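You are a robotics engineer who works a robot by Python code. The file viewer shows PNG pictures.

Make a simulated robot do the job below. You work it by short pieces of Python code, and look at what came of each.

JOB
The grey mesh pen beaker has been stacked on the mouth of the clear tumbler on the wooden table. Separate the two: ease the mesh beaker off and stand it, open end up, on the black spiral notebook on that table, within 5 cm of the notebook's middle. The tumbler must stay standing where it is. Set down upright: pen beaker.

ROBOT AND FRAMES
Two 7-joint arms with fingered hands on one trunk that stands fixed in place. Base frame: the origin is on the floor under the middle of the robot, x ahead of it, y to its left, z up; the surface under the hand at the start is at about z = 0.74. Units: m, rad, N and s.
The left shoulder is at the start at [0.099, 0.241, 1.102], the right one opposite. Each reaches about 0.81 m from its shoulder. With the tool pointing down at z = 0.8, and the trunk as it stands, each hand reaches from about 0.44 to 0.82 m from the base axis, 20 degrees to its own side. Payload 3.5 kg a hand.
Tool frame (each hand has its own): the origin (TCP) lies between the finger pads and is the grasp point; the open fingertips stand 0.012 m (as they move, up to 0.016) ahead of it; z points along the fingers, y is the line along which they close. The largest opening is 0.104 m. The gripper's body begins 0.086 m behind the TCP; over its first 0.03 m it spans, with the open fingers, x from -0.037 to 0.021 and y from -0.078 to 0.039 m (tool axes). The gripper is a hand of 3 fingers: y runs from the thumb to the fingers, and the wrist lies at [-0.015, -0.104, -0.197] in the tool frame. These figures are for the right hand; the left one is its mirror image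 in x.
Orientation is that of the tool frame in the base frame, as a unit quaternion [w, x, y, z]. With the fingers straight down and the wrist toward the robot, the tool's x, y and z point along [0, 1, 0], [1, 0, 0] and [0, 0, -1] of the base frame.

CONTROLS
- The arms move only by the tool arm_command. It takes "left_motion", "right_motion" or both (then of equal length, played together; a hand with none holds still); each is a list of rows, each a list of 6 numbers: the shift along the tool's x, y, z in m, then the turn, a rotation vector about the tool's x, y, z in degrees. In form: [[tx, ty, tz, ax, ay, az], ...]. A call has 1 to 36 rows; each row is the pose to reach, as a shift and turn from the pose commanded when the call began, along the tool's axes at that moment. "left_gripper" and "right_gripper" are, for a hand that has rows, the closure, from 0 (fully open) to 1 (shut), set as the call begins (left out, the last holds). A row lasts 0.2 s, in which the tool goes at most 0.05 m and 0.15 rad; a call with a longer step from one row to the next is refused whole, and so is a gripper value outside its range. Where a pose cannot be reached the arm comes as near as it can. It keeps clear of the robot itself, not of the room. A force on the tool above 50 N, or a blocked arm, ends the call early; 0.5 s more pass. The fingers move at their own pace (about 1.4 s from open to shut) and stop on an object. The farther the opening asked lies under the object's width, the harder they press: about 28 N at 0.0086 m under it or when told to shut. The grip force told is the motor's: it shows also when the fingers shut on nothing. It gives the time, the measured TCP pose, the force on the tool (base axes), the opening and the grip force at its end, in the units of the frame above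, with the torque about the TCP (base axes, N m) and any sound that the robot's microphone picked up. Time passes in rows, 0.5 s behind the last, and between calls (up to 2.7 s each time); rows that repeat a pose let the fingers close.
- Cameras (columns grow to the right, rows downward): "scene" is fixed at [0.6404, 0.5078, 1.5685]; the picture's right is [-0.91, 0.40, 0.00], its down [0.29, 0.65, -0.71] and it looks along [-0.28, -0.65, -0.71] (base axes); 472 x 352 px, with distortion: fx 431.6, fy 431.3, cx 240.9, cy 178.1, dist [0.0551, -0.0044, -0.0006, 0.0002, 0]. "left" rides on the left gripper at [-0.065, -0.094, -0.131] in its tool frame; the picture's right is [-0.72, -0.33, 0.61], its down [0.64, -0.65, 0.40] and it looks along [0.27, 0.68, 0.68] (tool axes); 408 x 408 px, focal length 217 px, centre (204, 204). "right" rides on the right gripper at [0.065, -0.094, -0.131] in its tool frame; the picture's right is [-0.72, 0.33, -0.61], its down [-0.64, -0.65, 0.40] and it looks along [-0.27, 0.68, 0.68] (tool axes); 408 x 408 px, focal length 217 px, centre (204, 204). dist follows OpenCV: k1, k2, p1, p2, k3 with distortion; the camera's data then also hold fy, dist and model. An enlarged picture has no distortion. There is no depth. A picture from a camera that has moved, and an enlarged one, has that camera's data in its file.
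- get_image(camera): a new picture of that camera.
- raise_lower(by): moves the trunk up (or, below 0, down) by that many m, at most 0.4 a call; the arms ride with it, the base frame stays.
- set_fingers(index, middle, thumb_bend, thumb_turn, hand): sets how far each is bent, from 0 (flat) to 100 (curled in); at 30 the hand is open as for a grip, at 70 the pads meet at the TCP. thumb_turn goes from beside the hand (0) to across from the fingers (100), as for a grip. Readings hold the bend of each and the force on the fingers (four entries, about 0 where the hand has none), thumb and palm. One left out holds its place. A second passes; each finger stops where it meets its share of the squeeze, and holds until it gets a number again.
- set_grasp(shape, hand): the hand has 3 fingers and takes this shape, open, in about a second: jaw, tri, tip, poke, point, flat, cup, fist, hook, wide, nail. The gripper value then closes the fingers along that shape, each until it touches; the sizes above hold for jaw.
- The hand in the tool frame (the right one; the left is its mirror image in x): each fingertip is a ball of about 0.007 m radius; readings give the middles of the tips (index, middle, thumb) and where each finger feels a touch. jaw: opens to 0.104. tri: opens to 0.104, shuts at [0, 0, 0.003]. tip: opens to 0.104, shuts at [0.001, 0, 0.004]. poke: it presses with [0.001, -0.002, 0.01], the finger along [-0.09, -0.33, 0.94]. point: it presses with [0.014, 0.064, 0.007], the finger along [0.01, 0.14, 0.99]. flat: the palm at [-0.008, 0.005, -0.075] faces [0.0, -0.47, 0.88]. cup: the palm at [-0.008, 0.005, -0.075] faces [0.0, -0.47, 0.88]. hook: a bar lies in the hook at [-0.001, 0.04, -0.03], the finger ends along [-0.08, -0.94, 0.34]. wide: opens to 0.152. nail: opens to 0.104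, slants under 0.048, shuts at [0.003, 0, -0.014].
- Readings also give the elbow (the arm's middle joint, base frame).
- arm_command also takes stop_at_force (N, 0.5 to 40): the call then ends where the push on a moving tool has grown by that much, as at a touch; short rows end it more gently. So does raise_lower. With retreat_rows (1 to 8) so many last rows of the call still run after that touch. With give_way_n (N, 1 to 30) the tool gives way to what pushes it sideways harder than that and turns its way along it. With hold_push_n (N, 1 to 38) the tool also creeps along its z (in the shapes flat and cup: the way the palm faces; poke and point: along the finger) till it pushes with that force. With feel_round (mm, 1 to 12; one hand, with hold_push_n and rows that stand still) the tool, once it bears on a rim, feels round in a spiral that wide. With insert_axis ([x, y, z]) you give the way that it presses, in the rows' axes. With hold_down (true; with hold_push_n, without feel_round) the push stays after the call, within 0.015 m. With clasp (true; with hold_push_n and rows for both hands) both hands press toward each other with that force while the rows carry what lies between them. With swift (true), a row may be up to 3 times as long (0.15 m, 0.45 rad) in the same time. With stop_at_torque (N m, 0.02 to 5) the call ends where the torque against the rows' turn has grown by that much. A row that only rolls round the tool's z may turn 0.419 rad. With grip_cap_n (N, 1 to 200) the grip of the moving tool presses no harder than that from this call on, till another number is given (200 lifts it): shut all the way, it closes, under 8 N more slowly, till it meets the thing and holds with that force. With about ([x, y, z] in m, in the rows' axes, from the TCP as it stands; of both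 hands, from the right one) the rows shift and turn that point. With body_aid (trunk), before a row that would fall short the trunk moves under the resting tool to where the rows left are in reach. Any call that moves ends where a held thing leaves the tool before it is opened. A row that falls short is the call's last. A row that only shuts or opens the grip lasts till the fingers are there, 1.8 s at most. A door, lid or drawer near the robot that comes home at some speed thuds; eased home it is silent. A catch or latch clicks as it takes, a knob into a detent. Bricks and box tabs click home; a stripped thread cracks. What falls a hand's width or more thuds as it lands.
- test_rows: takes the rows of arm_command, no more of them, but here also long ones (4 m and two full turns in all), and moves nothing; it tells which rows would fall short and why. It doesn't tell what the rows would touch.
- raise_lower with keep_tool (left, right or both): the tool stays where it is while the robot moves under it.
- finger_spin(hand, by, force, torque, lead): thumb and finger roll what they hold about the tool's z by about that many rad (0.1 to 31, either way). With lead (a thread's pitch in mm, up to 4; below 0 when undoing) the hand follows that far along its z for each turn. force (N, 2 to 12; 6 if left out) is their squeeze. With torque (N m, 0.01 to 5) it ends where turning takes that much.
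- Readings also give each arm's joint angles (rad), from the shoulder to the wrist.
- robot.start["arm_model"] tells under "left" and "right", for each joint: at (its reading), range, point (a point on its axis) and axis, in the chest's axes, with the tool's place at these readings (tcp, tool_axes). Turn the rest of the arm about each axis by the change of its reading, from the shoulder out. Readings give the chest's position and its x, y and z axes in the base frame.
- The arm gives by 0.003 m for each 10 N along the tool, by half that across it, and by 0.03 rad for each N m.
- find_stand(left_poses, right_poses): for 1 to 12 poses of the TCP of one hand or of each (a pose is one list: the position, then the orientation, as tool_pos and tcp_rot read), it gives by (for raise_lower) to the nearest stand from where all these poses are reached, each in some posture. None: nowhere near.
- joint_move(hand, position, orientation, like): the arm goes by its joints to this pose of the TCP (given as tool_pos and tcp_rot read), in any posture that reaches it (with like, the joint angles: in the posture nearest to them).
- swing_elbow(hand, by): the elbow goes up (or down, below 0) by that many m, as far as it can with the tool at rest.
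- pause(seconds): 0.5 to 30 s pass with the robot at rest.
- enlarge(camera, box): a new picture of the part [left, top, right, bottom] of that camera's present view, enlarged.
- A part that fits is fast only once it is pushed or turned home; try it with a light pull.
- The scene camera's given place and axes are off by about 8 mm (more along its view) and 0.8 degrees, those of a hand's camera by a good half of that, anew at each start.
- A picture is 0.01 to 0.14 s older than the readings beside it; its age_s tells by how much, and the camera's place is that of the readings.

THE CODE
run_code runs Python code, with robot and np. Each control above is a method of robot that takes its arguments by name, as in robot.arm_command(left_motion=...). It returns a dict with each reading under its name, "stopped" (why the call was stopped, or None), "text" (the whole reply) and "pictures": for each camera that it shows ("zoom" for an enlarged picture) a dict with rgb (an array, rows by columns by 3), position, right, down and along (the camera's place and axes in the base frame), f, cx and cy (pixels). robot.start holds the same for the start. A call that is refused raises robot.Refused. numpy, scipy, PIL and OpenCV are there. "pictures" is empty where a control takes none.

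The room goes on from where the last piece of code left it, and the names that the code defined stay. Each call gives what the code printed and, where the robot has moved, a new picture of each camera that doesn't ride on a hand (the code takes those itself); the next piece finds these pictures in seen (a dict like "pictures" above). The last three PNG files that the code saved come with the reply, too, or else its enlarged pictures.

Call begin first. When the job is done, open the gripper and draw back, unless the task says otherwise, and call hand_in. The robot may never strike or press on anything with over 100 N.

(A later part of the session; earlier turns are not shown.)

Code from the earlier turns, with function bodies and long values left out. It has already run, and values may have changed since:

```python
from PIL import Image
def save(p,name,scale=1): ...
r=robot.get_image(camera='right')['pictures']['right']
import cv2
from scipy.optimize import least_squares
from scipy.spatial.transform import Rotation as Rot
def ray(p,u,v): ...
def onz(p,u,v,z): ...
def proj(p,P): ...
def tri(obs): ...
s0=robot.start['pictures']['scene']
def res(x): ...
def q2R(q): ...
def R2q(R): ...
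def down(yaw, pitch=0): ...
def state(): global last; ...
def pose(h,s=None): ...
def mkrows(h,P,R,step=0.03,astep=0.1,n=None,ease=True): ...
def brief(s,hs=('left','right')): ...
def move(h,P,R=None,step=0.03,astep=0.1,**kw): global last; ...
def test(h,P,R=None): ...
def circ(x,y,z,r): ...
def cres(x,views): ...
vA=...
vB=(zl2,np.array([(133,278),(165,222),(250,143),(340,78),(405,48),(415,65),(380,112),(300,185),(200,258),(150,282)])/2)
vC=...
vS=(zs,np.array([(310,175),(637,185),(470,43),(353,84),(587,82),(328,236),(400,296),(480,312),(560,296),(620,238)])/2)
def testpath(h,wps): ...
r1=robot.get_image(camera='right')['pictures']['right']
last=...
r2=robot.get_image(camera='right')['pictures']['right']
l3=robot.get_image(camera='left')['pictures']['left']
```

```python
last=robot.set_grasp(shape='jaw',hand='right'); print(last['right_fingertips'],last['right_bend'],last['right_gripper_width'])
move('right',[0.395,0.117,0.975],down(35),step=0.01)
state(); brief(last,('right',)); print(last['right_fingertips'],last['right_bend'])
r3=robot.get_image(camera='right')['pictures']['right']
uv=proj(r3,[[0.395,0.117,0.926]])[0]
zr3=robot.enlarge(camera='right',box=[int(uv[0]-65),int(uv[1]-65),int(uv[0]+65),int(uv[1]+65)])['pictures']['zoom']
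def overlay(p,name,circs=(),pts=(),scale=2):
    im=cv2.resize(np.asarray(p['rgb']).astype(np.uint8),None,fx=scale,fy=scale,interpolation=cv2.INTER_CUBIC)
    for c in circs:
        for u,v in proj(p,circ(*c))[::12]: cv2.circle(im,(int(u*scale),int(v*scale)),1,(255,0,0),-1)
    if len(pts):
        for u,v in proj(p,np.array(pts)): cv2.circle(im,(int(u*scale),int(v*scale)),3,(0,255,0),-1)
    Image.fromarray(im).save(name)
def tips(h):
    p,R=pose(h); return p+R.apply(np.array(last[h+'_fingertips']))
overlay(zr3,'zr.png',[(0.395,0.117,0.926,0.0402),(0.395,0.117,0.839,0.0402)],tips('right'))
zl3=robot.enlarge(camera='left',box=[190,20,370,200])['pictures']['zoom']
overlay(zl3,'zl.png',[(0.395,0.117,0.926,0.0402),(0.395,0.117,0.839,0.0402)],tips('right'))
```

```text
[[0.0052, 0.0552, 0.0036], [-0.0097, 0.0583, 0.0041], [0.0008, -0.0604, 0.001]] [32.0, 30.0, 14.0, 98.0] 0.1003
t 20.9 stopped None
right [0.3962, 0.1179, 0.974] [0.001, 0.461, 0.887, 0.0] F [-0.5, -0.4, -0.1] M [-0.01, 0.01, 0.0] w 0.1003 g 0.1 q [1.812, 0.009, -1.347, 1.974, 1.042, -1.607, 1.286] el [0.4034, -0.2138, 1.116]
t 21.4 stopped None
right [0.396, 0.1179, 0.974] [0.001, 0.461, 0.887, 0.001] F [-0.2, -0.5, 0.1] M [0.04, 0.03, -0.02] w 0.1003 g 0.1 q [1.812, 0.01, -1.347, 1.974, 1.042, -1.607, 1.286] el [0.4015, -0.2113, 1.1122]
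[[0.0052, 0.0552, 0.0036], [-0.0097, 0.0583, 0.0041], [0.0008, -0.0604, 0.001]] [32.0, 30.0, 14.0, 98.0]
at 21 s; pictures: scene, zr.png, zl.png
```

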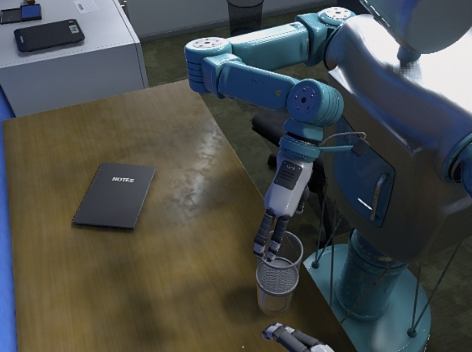

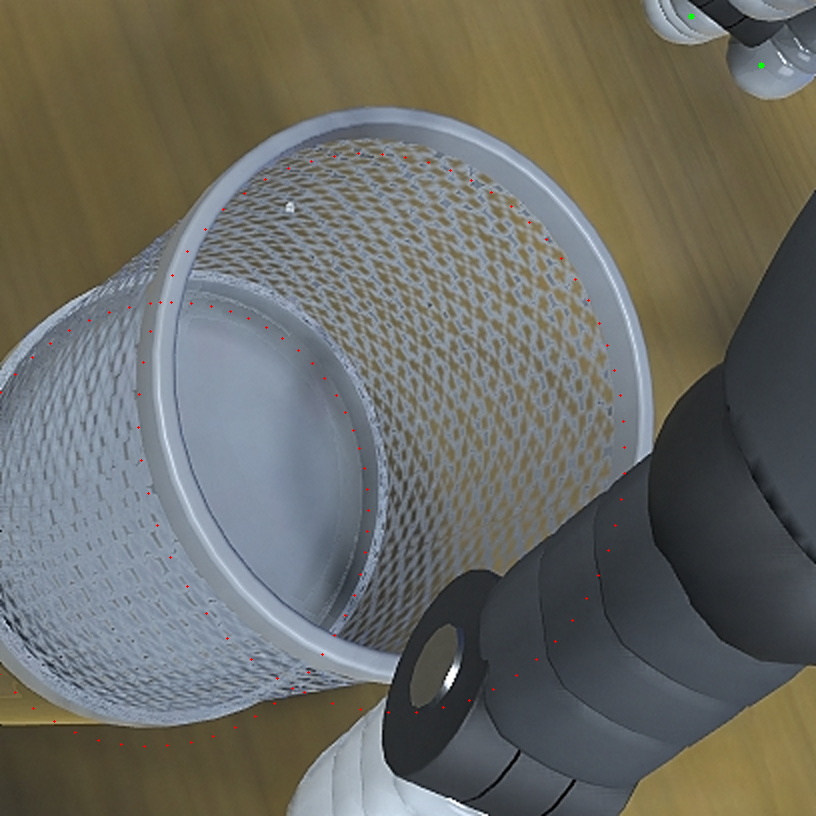

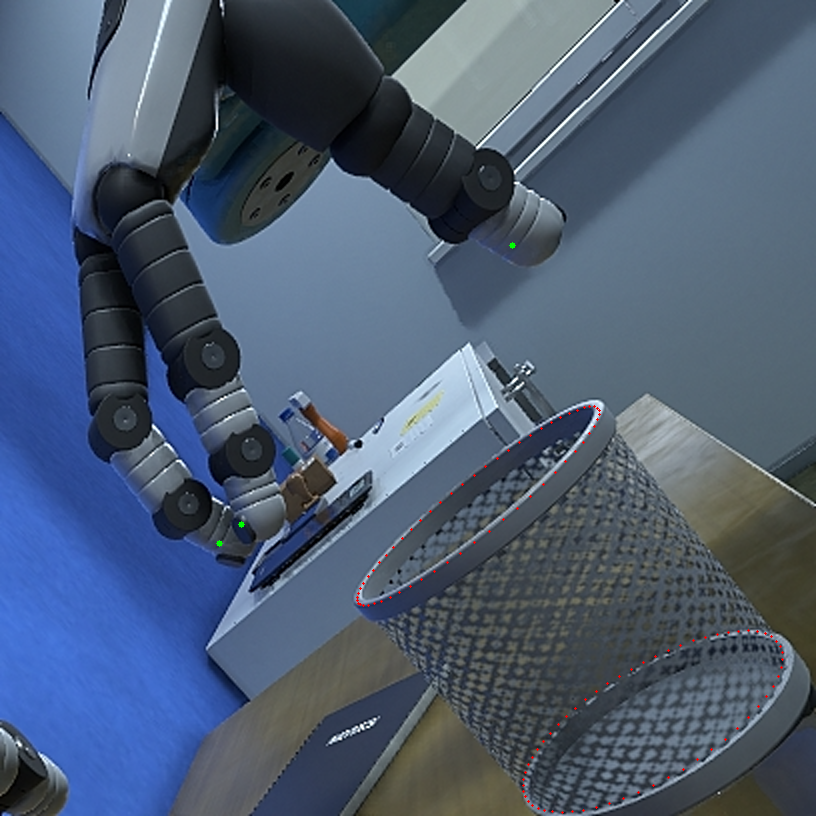

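```python
vR3=(zr3,np.array([(160,370),(170,280),(215,195),(290,137),(380,116),(470,140),(560,205),(620,295),(645,400),(175,480),(220,565),(290,630),(370,665)])/2)
vR2=(r2,np.array([(246,510),(262,470),(310,446),(360,463),(386,502),(389,540),(255,555),(285,592),(322,605)])/2)
for name,V in (('R3',[vR3]),('R23',[vR2,vR3])):
    f=least_squares(lambda x:np.r_[cres(x,V),(x[3]-0.0402)*(10 if name=='R3' else 0.3)],[0.395,0.117,0.926,0.04],diff_step=1e-3); print(name,f.x.round(4),np.abs(f.fun).max().round(4))
def adj(p,e):
    M=np.array([p['right'],p['down'],p['along']]).T
    M2=M@Rot.from_rotvec(e[:3]).as_matrix()
    q=dict(p); q['right'],q['down'],q['along']=M2.T; q['position']=np.array(p['position'])+M@e[3:6]; return q
T3=tips('right'); 
Lt=tips('left')
tipobs=[('L',zl3,T3[2],(533/2,238/2)),('L',zl3,T3[0],(260/2,515/2)),('L',zl3,T3[1],(236/2,540/2)),
        ('R',zr3,T3[1],(768/2,58/2))]
def full(x):
    E={'L':x[4:10],'R':x[10:16],'S':x[16:22]}
    out=[]
    for k,V in (('L',[vA,vB,vC]),('R',[vR2,vR3]),('S',[vS])):
        out+=list(cres(x[:4],[(adj(p,E[k]),pts) for p,pts in V])/0.001)
    for k,p,P,uv in tipobs:
        out+=list((proj(adj(p,E[k]),P)[0]-uv)*np.linalg.norm(P-p['position'])/p['f']/0.0015)
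    for k,s in (('L',0.6),('R',0.6),('S',1)):
        out+=list(E[k][:3]/(s*np.radians(0.6)))+list(E[k][3:]/(s*0.006))
    return np.array(out)
x0=np.r_[0.398,0.119,0.927,0.0402,np.zeros(18)]
f=least_squares(full,x0,x_scale=0.002,jac='3-point')
print(f.x[:4].round(4),f.cost); print(f.x[4:].reshape(3,6).round(4)); print(f.fun.round(1))
```

```text
R3 [0.397  0.121  0.931  0.0402] 0.0005
R23 [0.406  0.1216 0.9175 0.0432] 0.0011
[0.3987 0.1216 0.9293 0.0395] 16.246091095915833
[[ 0.0009 -0.0001  0.0042 -0.0052  0.001   0.0016]
 [-0.0031 -0.0043  0.0006  0.0002  0.0005  0.0055]
 [-0.0047 -0.0045  0.0034 -0.001   0.002  -0.0027]]
[ 0.  -0.8 -1.3 -0.6  0.5  0.9 -1.2 -0.1 -0.2 -0.4 -0.4  0.7  0.8  0.4
  1.   0.9  0.6  0.6  0.8  0.6  0.2  0.2  0.2 -0.1 -0.1  0.6 -0.2 -0.4
 -0.2 -0.1 -0.8 -0.7  0.4  0.5  0.9  0.4  0.9  1.1  0.7 -1.2 -1.1 -0.
 -0.1  0.3  0.1 -0.3 -0.3 -1.  -0.7 -0.1  0.3  0.6  0.8  0.6  0.5 -0.3
 -0.1 -0.2 -0.9  0.7  0.3  0.2 -0.2 -0.1 -0.9 -0.6 -0.  -0.1  0.9  0.1
 -0.2  0.2  0.1  0.1 -0.   0.7 -1.4  0.3  0.4 -0.5 -0.7  0.1  0.   0.1
  1.5 -0.4 -0.4  0.3 -0.2  0.3 -0.5]
at 21 s; pictures: none, as the robot has not moved
```

```python
E={'L':f.x[4:10],'R':f.x[10:16],'S':f.x[16:22]}
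def intool(p,u,v,xt=0.0,h='right'):
    o,d=ray(p,u,v); P,R=pose(h); o=R.inv().apply(o-P); d=R.inv().apply(d)
    return (o+d*(xt-o[0])/d[0]).round(4)
pa=adj(zl3,E['L'])
for n,(u,v) in dict(tip=(533,238),tipin=(505,262),knuckle=(490,178),kn_in=(450,242),mid_in=(400,205),base_in=(345,172),ball_in=(250,105)).items(): print(n,intool(pa,u/2,v/2))
for n,(u,v) in dict(tip=(260,515),tipin=(285,510),j2in=(278,445),j1in=(240,350),basein=(170,195)).items(): print(n,intool(pa,u/2,v/2,0.008))
# commanded pose bookkeeping: small relative steps in base axes
def shift(h,d,n=3,hold=0,**kw):
    global last
    p,R=pose(h); dt=R.inv().apply(np.array(d,float))
    rows=[list(map(float,np.r_[dt*(i+1)/n,0,0,0])) for i in range(n)]
    rows+= [rows[-1]]*hold
    last=robot.arm_command(**{h+'_motion':rows},**kw); brief(last,(h,)); print(last[h+'_finger forces']); return last
shift('right',np.array([0.399,0.1215,0.95])-pose('right')[0],n=4,hold=2,stop_at_force=3)
def look(C,ext=()):
    global zr_,zl_,zs_
    r_=robot.get_image(camera='right')['pictures']['right']
    uv=proj(r_,[C[:3]])[0]
    zr_=robot.enlarge(camera='right',box=[max(0,int(uv[0]-85)),max(0,int(uv[1]-85)),min(408,int(uv[0]+85)),min(408,int(uv[1]+85))])['pictures']['zoom']
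    overlay(adj(zr_,E['R']),'zr.png',[C],tips('right'))
    l_=robot.get_image(camera='left')['pictures']['left']
    uv=proj(l_,[C[:3]])[0]
    zl_=robot.enlarge(camera='left',box=[max(0,int(uv[0]-70)),max(0,int(uv[1]-60)),min(408,int(uv[0]+80)),min(408,int(uv[1]+90))])['pictures']['zoom']
    overlay(adj(zl_,E['L']),'zl.png',[C],tips('right'))
    uv=proj(s0,[C[:3]])[0]
    zs_=robot.enlarge(camera='scene',box=[max(0,int(uv[0]-60)),max(0,int(uv[1]-45)),min(472,int(uv[0]+60)),min(352,int(uv[1]+70))])['pictures']['zoom']
    overlay(adj(zs_,E['S']),'zs.png',[C],tips('right'))
C=(0.3987,0.1216,0.9293,0.0395)
look(C)
```

```text
tip [ 0.     -0.0617  0.0016]
tipin [ 0.     -0.0507  0.0008]
knuckle [ 0.     -0.0623 -0.0193]
kn_in [ 0.     -0.0414 -0.0143]
mid_in [ 0.     -0.0366 -0.0315]
base_in [ 0.     -0.0299 -0.0485]
ball_in [ 0.     -0.0206 -0.079 ]
tip [0.008  0.0553 0.0026]
tipin [0.008  0.0491 0.0065]
j2in [ 0.008   0.0386 -0.0077]
j1in [ 0.008   0.0296 -0.0334]
basein [ 0.008   0.0171 -0.075 ]
t 22.9 stopped None
right [0.4001, 0.1229, 0.9501] [0.001, 0.461, 0.887, 0.001] F [-0.4, -0.2, 0.4] M [-0.02, -0.03, -0.04] w 0.1003 g 0.1 q [1.768, 0.009, -1.396, 1.97, 0.984, -1.576, 1.293] el [0.4034, -0.2163, 1.1012]
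[0.0, 0.0, 0.0, 0.1, 0.0, 0.0]
at 23 s; pictures: scene, zr.png, zl.png, zs.png
```

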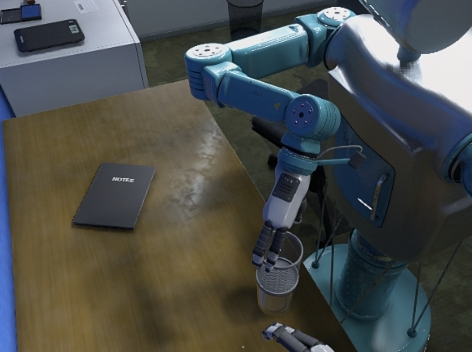

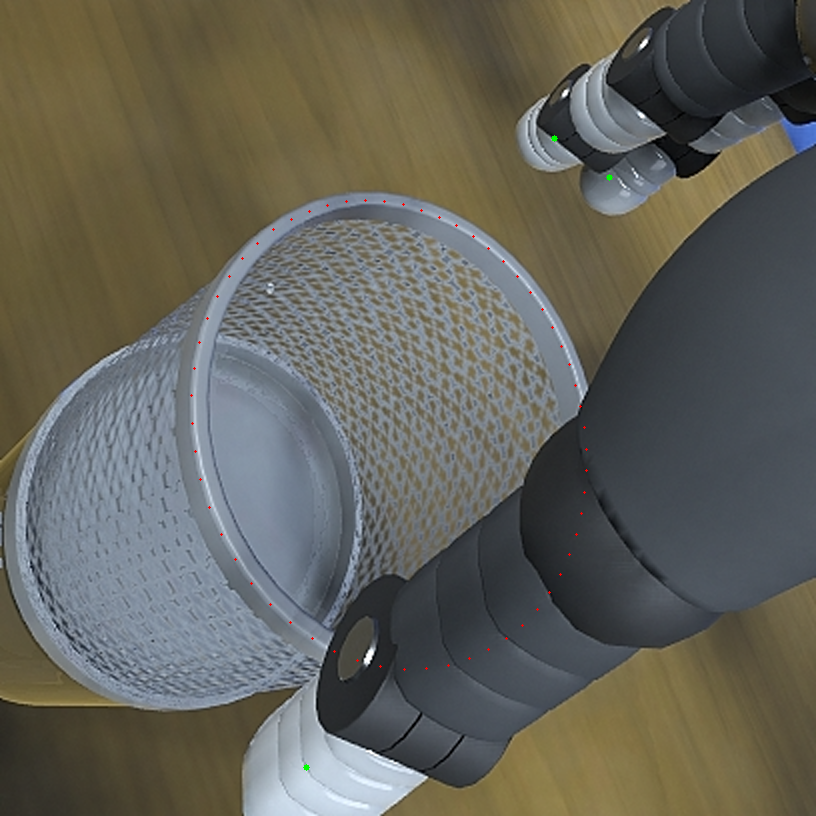

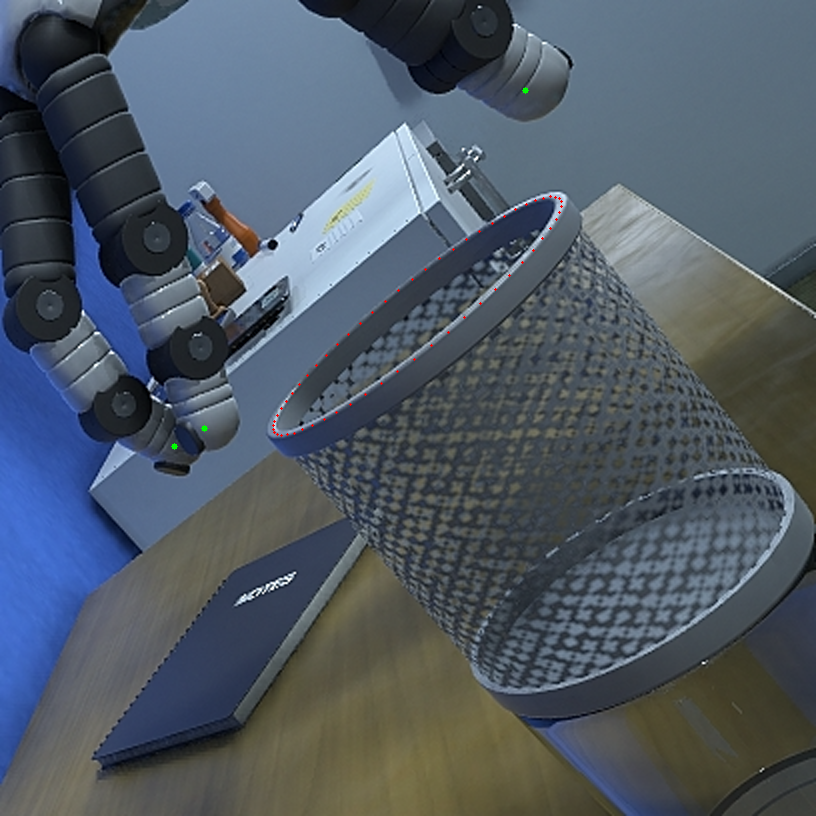

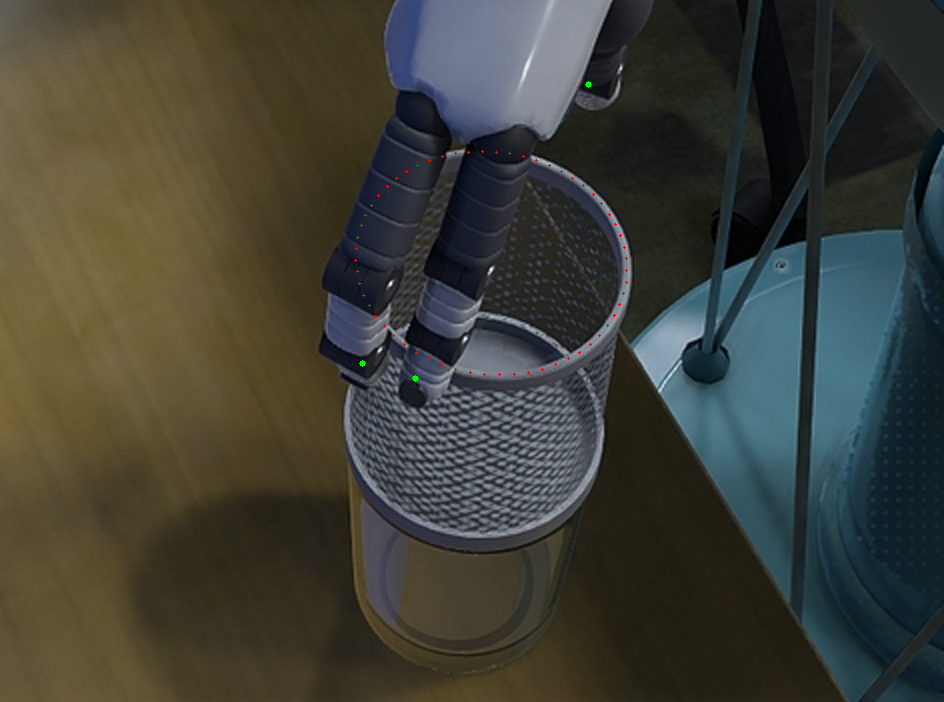

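```python
def t2(a,b):
    P,e=tri([(adj(zl_,E['L']),a[0]/2,a[1]/2),(adj(zr_,E['R']),b[0]/2,b[1]/2)])
    p,R=pose('right'); return R.inv().apply(P-p).round(4),round(e[0],4)
print('j1',t2((155,240),(643,42))); print('j2',t2((198,348),(565,93))); print('thumb',t2((487,20),(357,647)))
shift('right',[0,0,0.025],n=3)
last=robot.arm_command(right_motion=[[0]*6]*5,right_gripper=0.2)
print(last['right_gripper_width'],last['right_bend'],last['right_fingertips'])
zl_=robot.enlarge(camera='left',box=[200,30,350,180])['pictures']['zoom']; overlay(adj(zl_,E['L']),'zl.png',[C],tips('right'))
zr_=robot.enlarge(camera='right',box=[120,160,320,360])['pictures']['zoom']; overlay(adj(zr_,E['R']),'zr.png',[C],tips('right'))
```

```text
j1 (array([ 0.0167,  0.0405, -0.0368]), np.float64(0.0006))
j2 (array([ 0.0145,  0.048 , -0.0124]), np.float64(0.0003))
thumb (array([ 0.0118, -0.0535, -0.0194]), np.float64(0.001))
t 23.9 stopped None
right [0.3983, 0.1216, 0.9746] [0.001, 0.461, 0.887, 0.001] F [-0.5, 0.2, -0.4] M [0.01, -0.03, -0.06] w 0.1003 g 0.1 q [1.806, 0.002, -1.342, 1.957, 1.037, -1.607, 1.272] el [0.4008, -0.2123, 1.1119]
[0.0, 0.0, 0.1, 0.0, 0.1, 0.0]
0.0844 [38.0, 38.0, 38.0, 99.0] [[0.0055, 0.0485, 0.004], [-0.0111, 0.0492, 0.0035], [0.0, -0.05, 0.003]]
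at 27 s; pictures: scene, zl.png, zr.png
```

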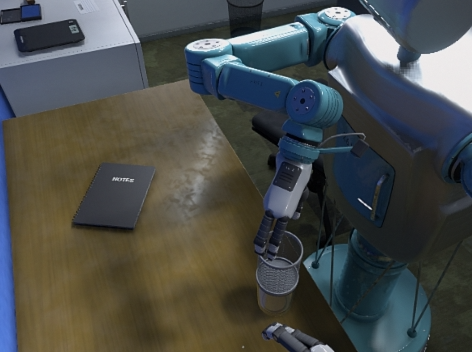

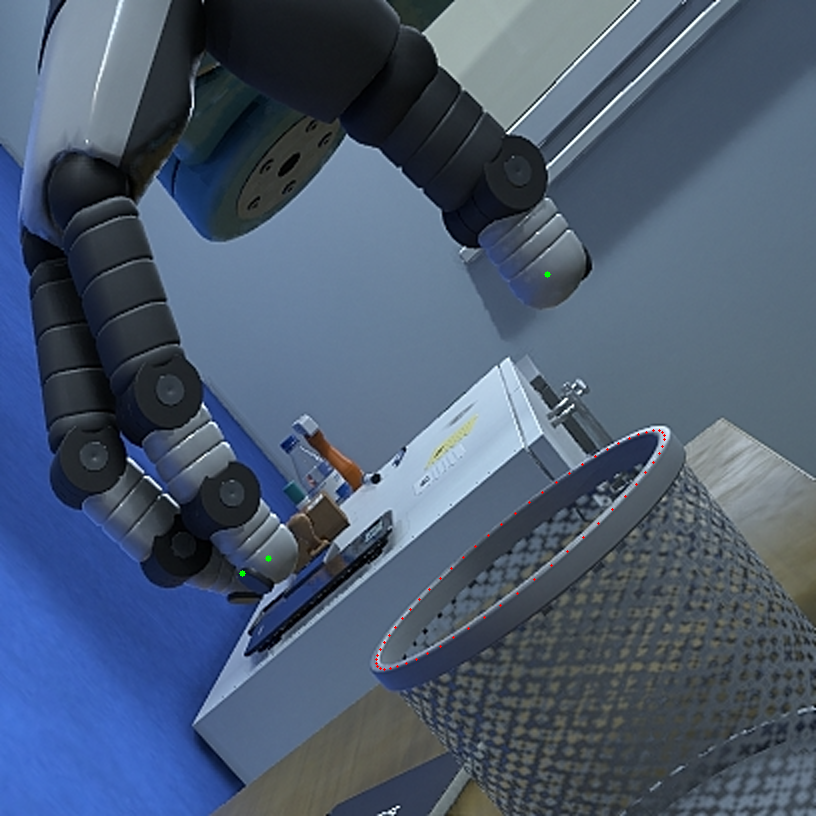

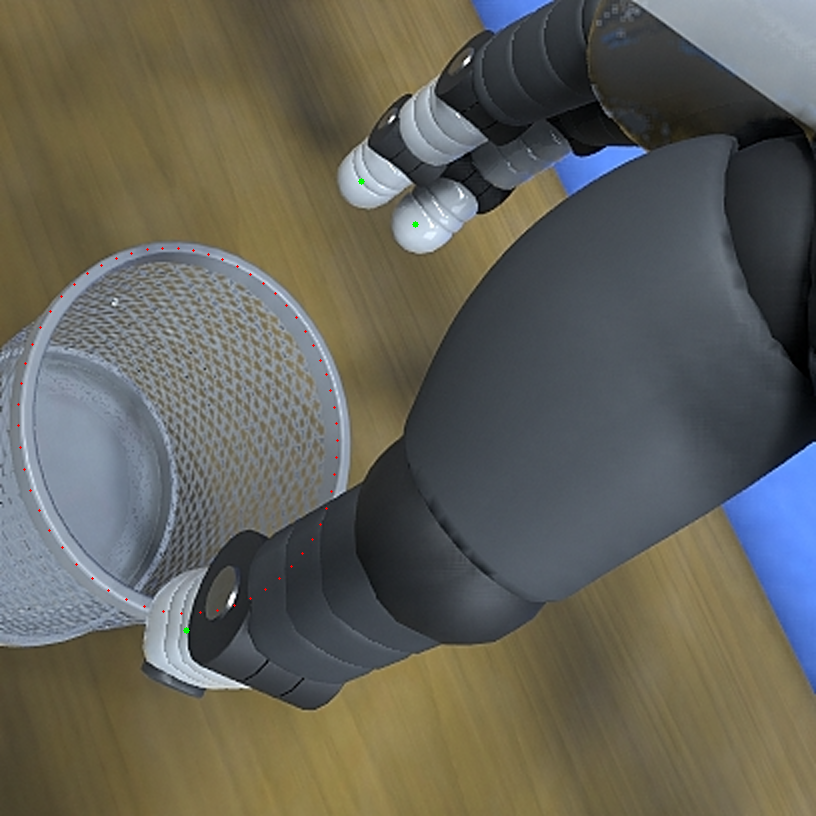

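```python
print('j1',t2((170,389),(461,62))); print('j2',t2((232,493),(389,121))); print('thumb',t2((517,172),(222,592)))
pa=adj(zl_,E['L'])
print('mid j1',intool(pa,95/2,456/2,-0.007),'mid j2',intool(pa,182/2,545/2,-0.004))
last=robot.arm_command(right_motion=[[0]*6]*5,right_gripper=0.0)
print(last['right_gripper_width'],last['right_bend'],last['right_fingertips'])
print(last['text'])
```

```text
j1 (array([ 0.0162,  0.0453, -0.0388]), np.float64(0.0007))
j2 (array([ 0.0136,  0.0489, -0.0133]), np.float64(0.0007))
thumb (array([ 0.009 , -0.0513, -0.0198]), np.float64(0.001))
mid j1 [-0.007   0.0588 -0.0411] mid j2 [-0.004   0.0583 -0.0119]
0.097 [32.0, 30.0, 34.0, 98.0] [[0.0067, 0.0544, 0.0037], [-0.0111, 0.0594, 0.004], [0.0, -0.0589, 0.0012]]
time: 32.5
left_tool_pos: [0.4734, 0.3143, 0.9367]
left_tcp_rot: [0.296, 0.943, 0.148, 0.045]
left_force: [-0.3, -0.1, 0.1]
left_mean force: [-0.07, -0.02, 0.03]
left_moment: [0.01, -0.02, 0.0]
left_gripper_width: 0.1035
left_grip_force: 0.0
left_shape: jaw
left_bend: [30.0, 30.0, 30.0, 97.0]
left_finger forces: [0.0, 0.0, 0.0, 0.0, 0.0, 0.0]
left_fingertips: [[-0.0061, 0.0583, 0.0023], [0.0108, 0.0593, 0.0041], [-0.0002, -0.0593, 0.002]]
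left_joint angles: [0.866, 1.442, -0.752, 1.688, 2.712, -1.052, -1.492]
left_elbow: [0.1508, 0.539, 1.0659]
right_tool_pos: [0.3981, 0.1217, 0.9745]
right_tcp_rot: [0.001, 0.461, 0.887, 0.001]
right_force: [-0.7, -0.3, -0.4]
right_mean force: [-0.01, -0.13, 0.05]
right_moment: [0.01, 0.04, 0.0]
right_gripper_width: 0.097
right_grip_force: 0.1
right_shape: jaw
right_bend: [32.0, 30.0, 34.0, 98.0]
right_finger forces: [0.1, 0.0, 0.0, 0.0, 0.0, 0.0]
right_fingertips: [[0.0067, 0.0544, 0.0037], [-0.0111, 0.0594, 0.004], [0.0, -0.0589, 0.0012]]
right_joint angles: [1.806, 0.002, -1.342, 1.958, 1.037, -1.607, 1.274]
right_elbow: [0.4008, -0.2123, 1.1119]
right joints allow a turn about the tool's z of: [1.396, -2.618]
trunk travel left (down, up): [-0.2, 0.554]
chest position: [0.0798, 0.0003, 1.1054]
chest axes: [[0.9752, 0.0, -0.2212], [0.0, 1.0, 0.0], [0.2212, 0.0, 0.9752]]
at 33 s; pictures: scene
```

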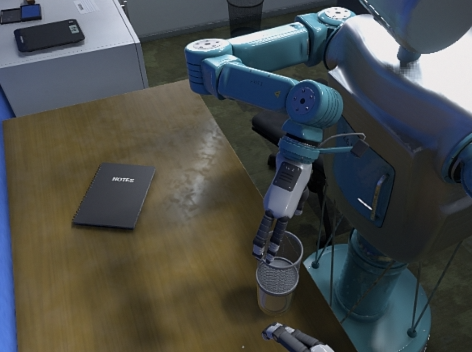

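```python
last=robot.set_grasp(shape='wide',hand='right'); print(last['right_gripper_width'],last['right_bend'],last['right_fingertips'])
ims=[]
def snap2():
    a=robot.enlarge(camera='left',box=[190,20,350,180])['pictures']['zoom']; overlay(adj(a,E['L']),'a.png',[C],tips('right'))
    b=robot.enlarge(camera='right',box=[110,150,330,370])['pictures']['zoom']; overlay(adj(b,E['R']),'b.png',[C],tips('right'))
    return a,b,np.hstack([np.array(Image.open('a.png')),np.array(Image.open('b.png'))])
snaps={}
for i,g in enumerate((0.0,0.2,0.45)):
    last=robot.arm_command(right_motion=[[0]*6]*5,right_gripper=g)
    print(g,last['right_gripper_width'],last['right_bend'],last['right_fingertips'])
    snaps[g]=snap2()
for i,g in enumerate((0.0,0.2,0.45)): Image.fromarray(snaps[g][2]).save(f'w{i}.png')
```

```text
0.1499 [14.0, 17.0, 0.0, 100.0] [[0.006, 0.081, -0.0128], [-0.0115, 0.081, -0.0109], [0.0, -0.083, -0.0134]]
0.0 0.1517 [14.0, 16.0, 0.0, 100.0] [[0.0053, 0.0824, -0.014], [-0.011, 0.0831, -0.0133], [0.0003, -0.0836, -0.0147]]
0.2 0.1215 [25.0, 25.0, 2.0, 98.0] [[0.0061, 0.0675, -0.0024], [-0.0104, 0.0679, -0.0019], [0.0014, -0.0675, -0.0023]]
0.45 0.0841 [38.0, 38.0, 37.0, 98.0] [[0.0063, 0.0489, 0.0039], [-0.0114, 0.0487, 0.0038], [-0.0001, -0.0505, 0.0033]]
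at 41 s; pictures: scene, w0.png, w1.png, w2.png
```

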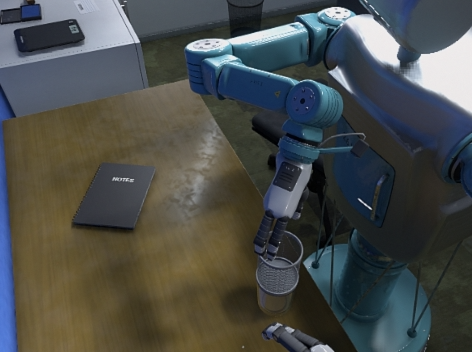

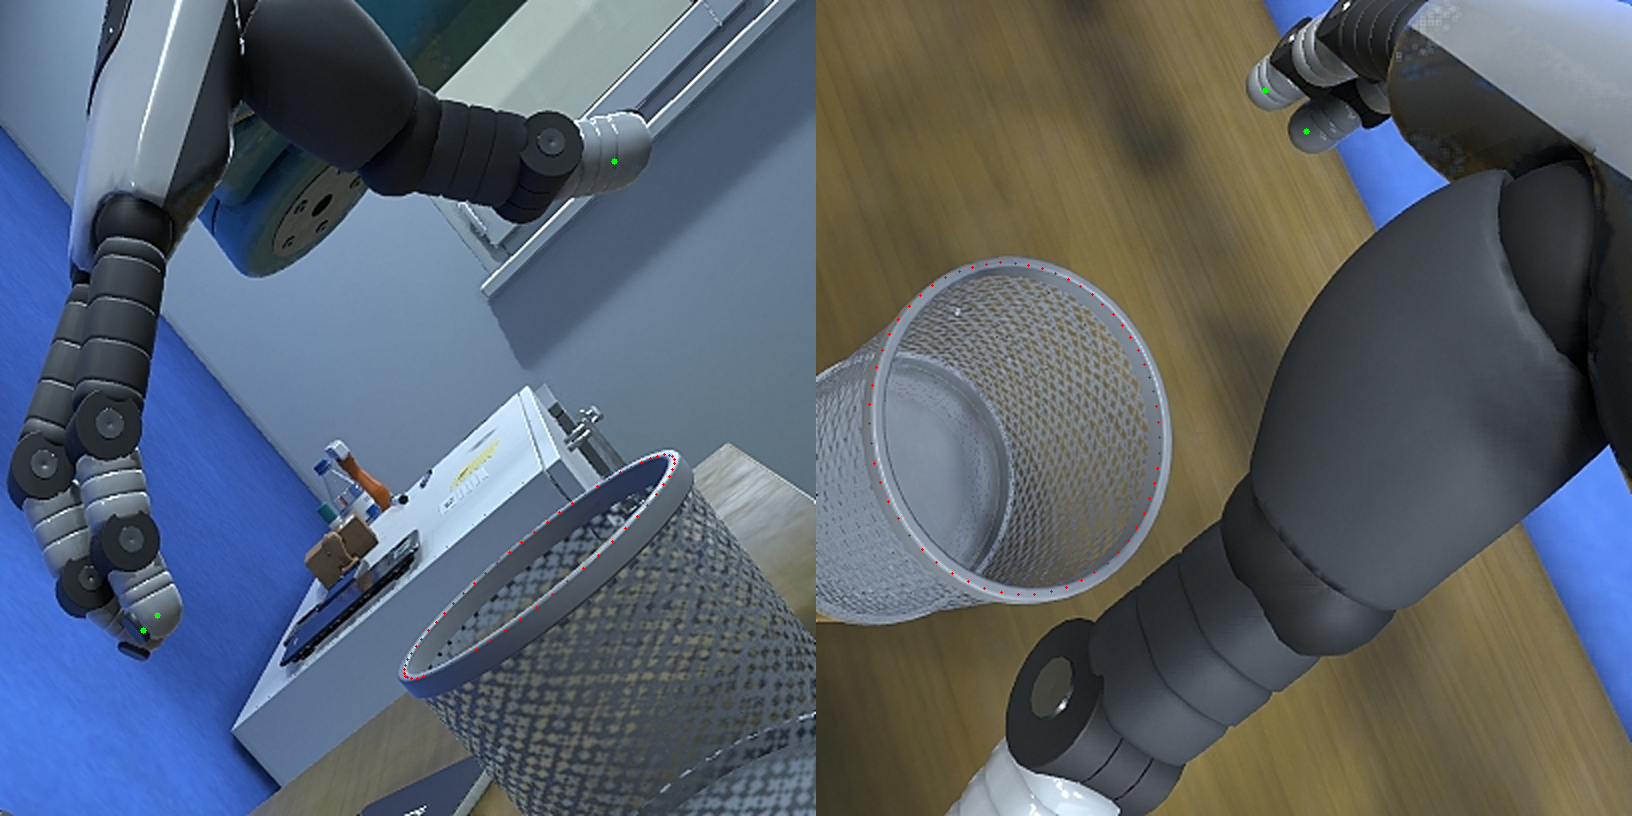

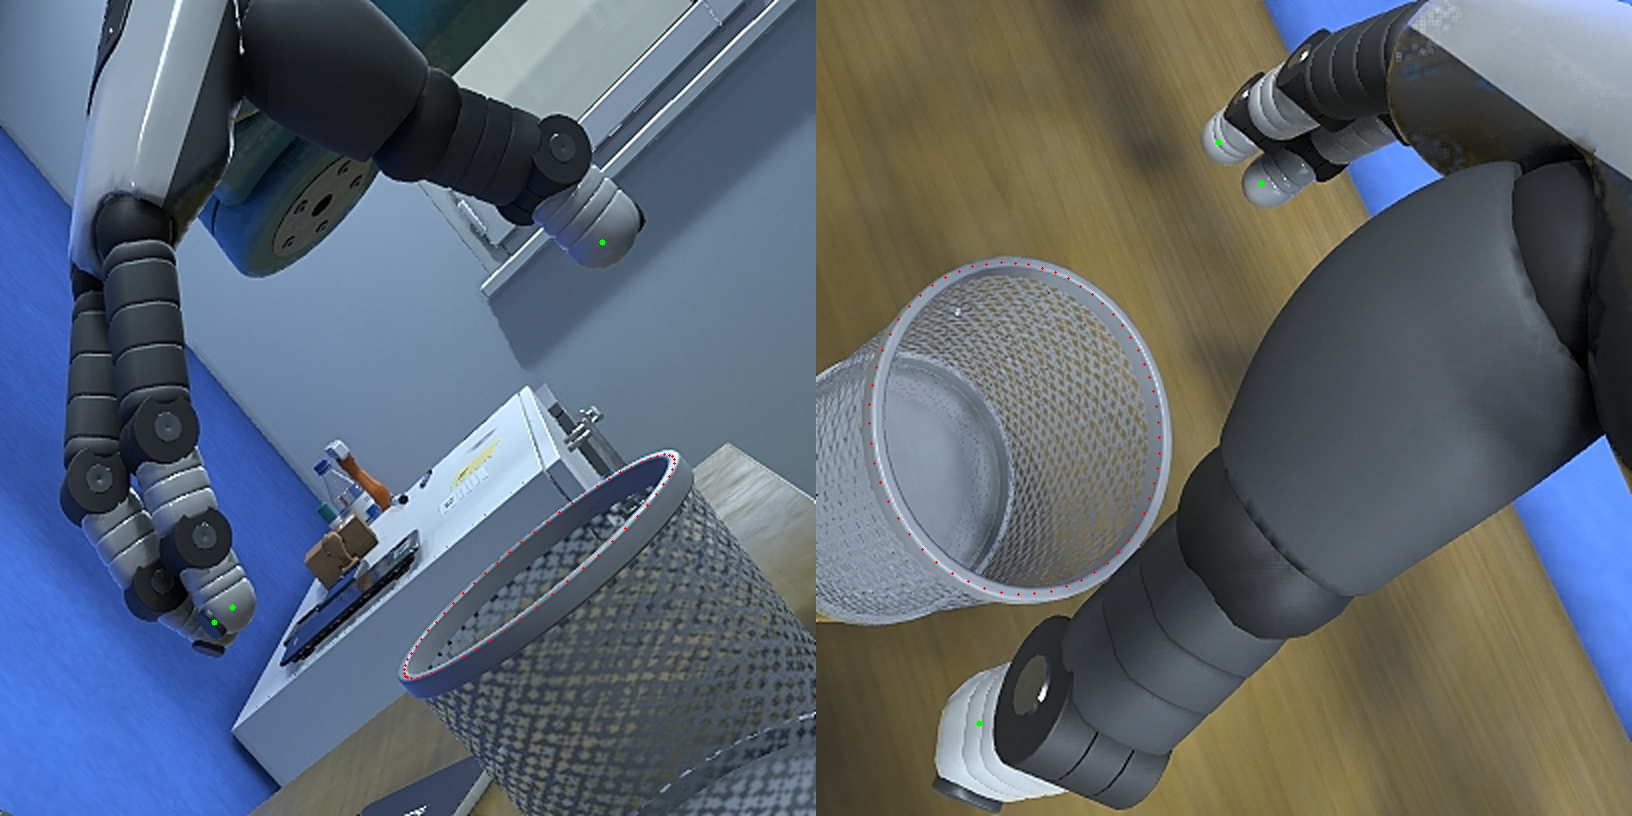

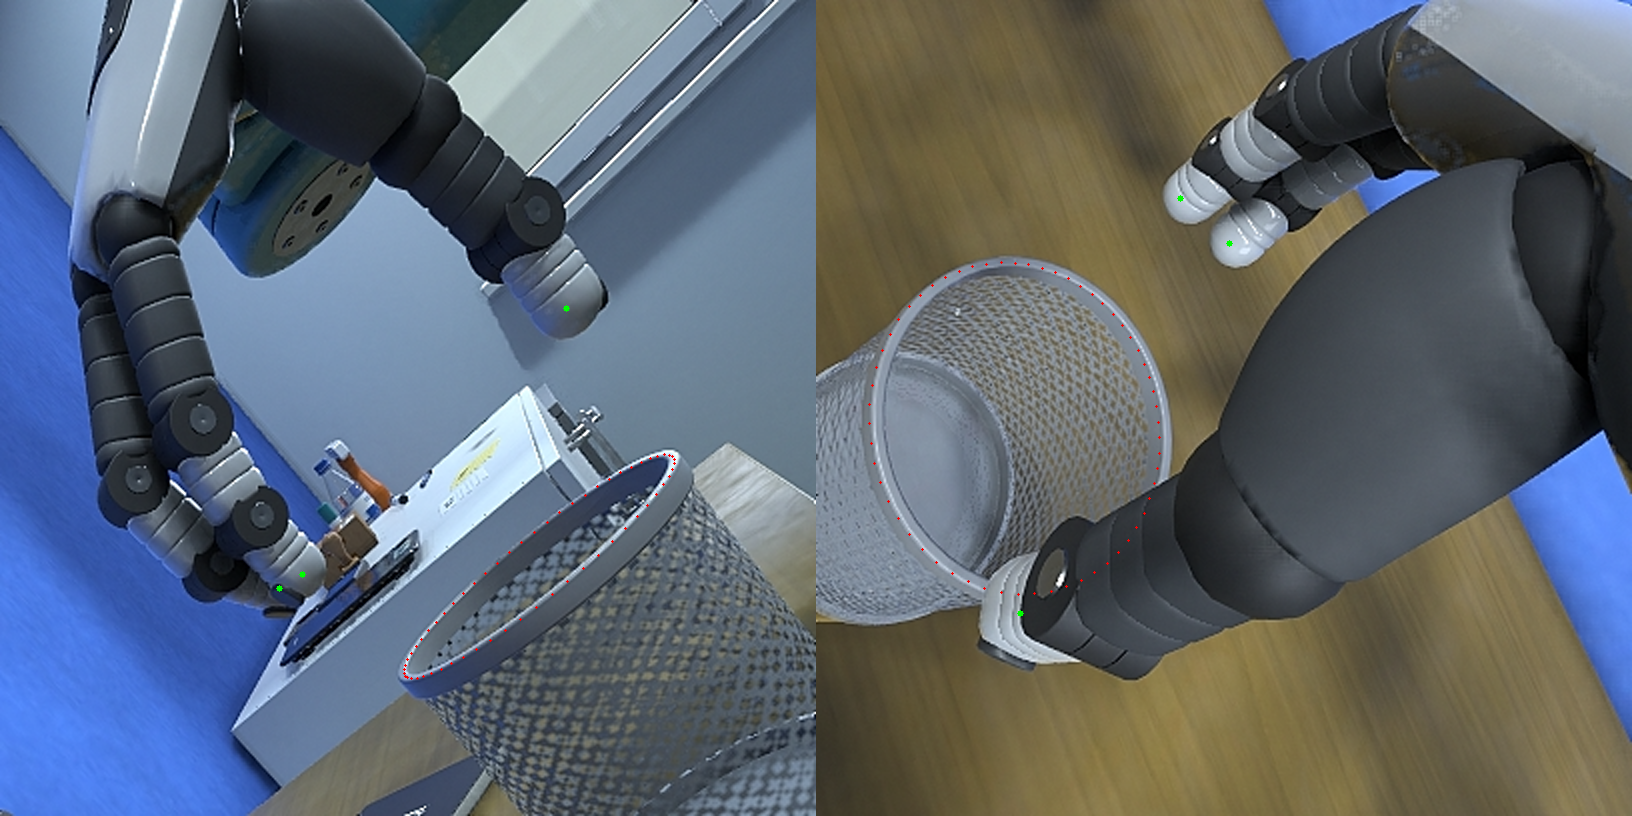

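```python
last=robot.arm_command(right_motion=[[0]*6]*5,right_gripper=0.15)
print(last['right_gripper_width'],last['right_bend'],last['right_fingertips'])
shift('right',np.array([0.3988,0.1222,0.94])-pose('right')[0],n=5,hold=2,stop_at_force=3)
shift('right',np.array([0.3988,0.1222,0.921])-pose('right')[0],n=5,hold=2,stop_at_force=2.5)
look(C)
```

```text
0.1293 [23.0, 23.0, 0.0, 100.0] [[0.0065, 0.0711, -0.0051], [-0.011, 0.0718, -0.0037], [0.0, -0.0725, -0.0065]]
t 45.1 stopped None
right [0.4009, 0.1225, 0.941] [0.001, 0.461, 0.887, 0.001] F [0.0, -0.1, -0.2] M [-0.03, 0.01, -0.01] w 0.1293 g 0.1 q [1.744, 0.01, -1.412, 1.972, 0.956, -1.571, 1.293] el [0.4011, -0.215, 1.0915]
[0.0, 0.1, 0.1, 0.0, 0.0, 0.0]
t 46.8 stopped None
right [0.3978, 0.1236, 0.9208] [0.001, 0.461, 0.887, 0.001] F [0.2, 0.1, -0.4] M [0.01, -0.02, 0.01] w 0.1293 g 0.1 q [1.707, 0.014, -1.452, 1.986, 0.908, -1.553, 1.311] el [0.4003, -0.2163, 1.0796]
[0.0, 0.0, 0.1, 0.1, 0.1, 0.1]
at 47 s; pictures: scene, zr.png, zl.png, zs.png
```

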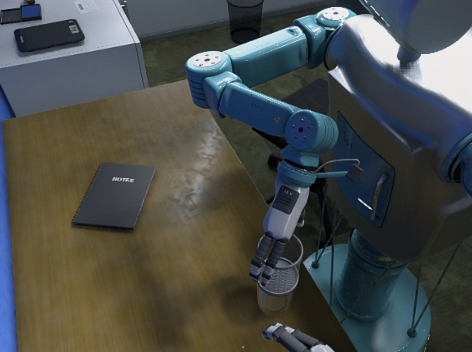

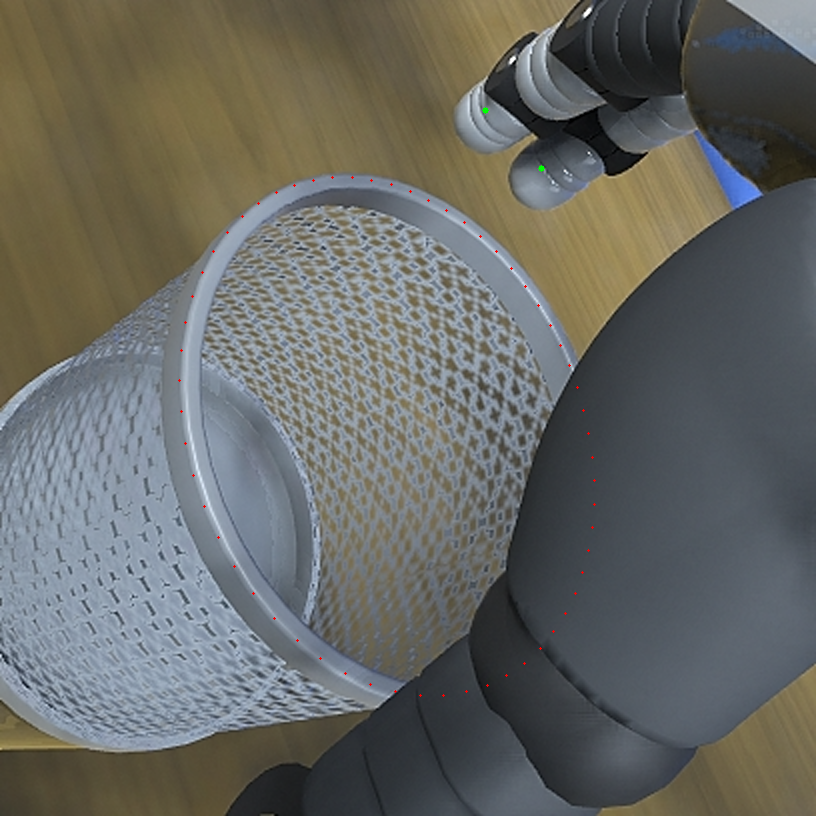

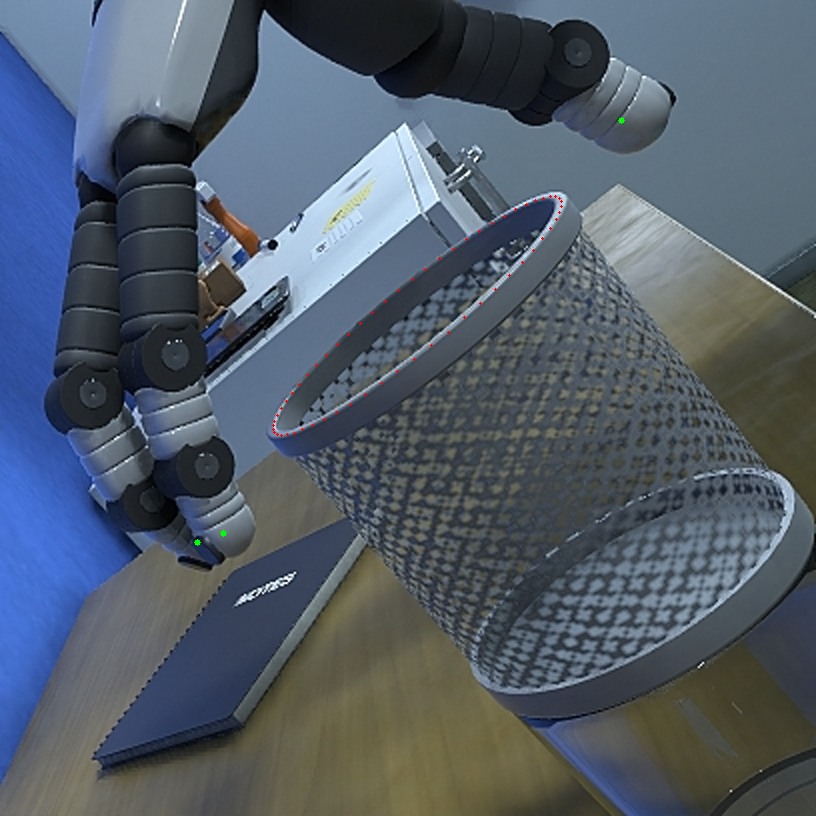

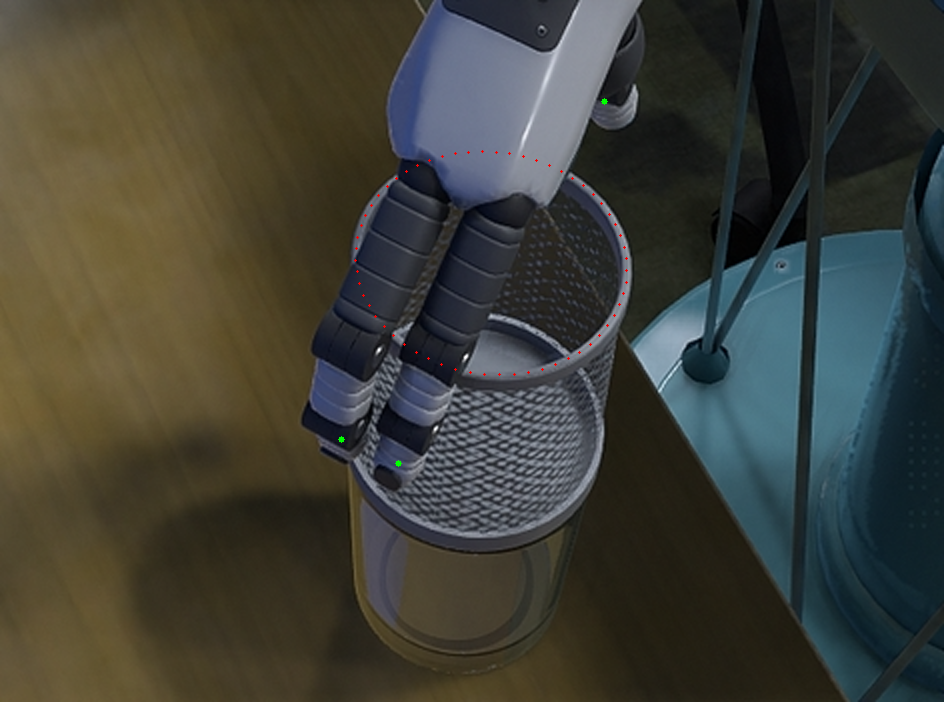

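```python
for g in (0.3,0.38):
    last=robot.arm_command(right_motion=[[0]*6]*4,right_gripper=g,grip_cap_n=6)
    print(g,last['right_gripper_width'],last['right_bend'],last['right_fingertips'],last['right_finger forces'],last['right_mean force'],last['right_tool_pos'])
look(C)
```

```text
0.3 0.1068 [30.0, 29.0, 34.0, 97.0] [[0.0056, 0.0602, 0.002], [-0.0107, 0.0605, 0.0027], [-0.0006, -0.0615, 0.0013]] [0.0, 0.0, 0.0, 0.0, 0.1, 0.1] [-0.05, -0.02, 0.15] [0.3978, 0.1236, 0.9209]
0.38 0.0964 [34.0, 34.0, 33.0, 97.0] [[0.0064, 0.0524, 0.0051], [-0.0105, 0.0541, 0.0035], [0.0, -0.0548, 0.0031]] [0.0, 0.1, 0.0, 0.0, 0.0, 0.0] [0.05, -0.17, 0.1] [0.3979, 0.1236, 0.9209]
at 50 s; pictures: scene, zr.png, zl.png, zs.png
```

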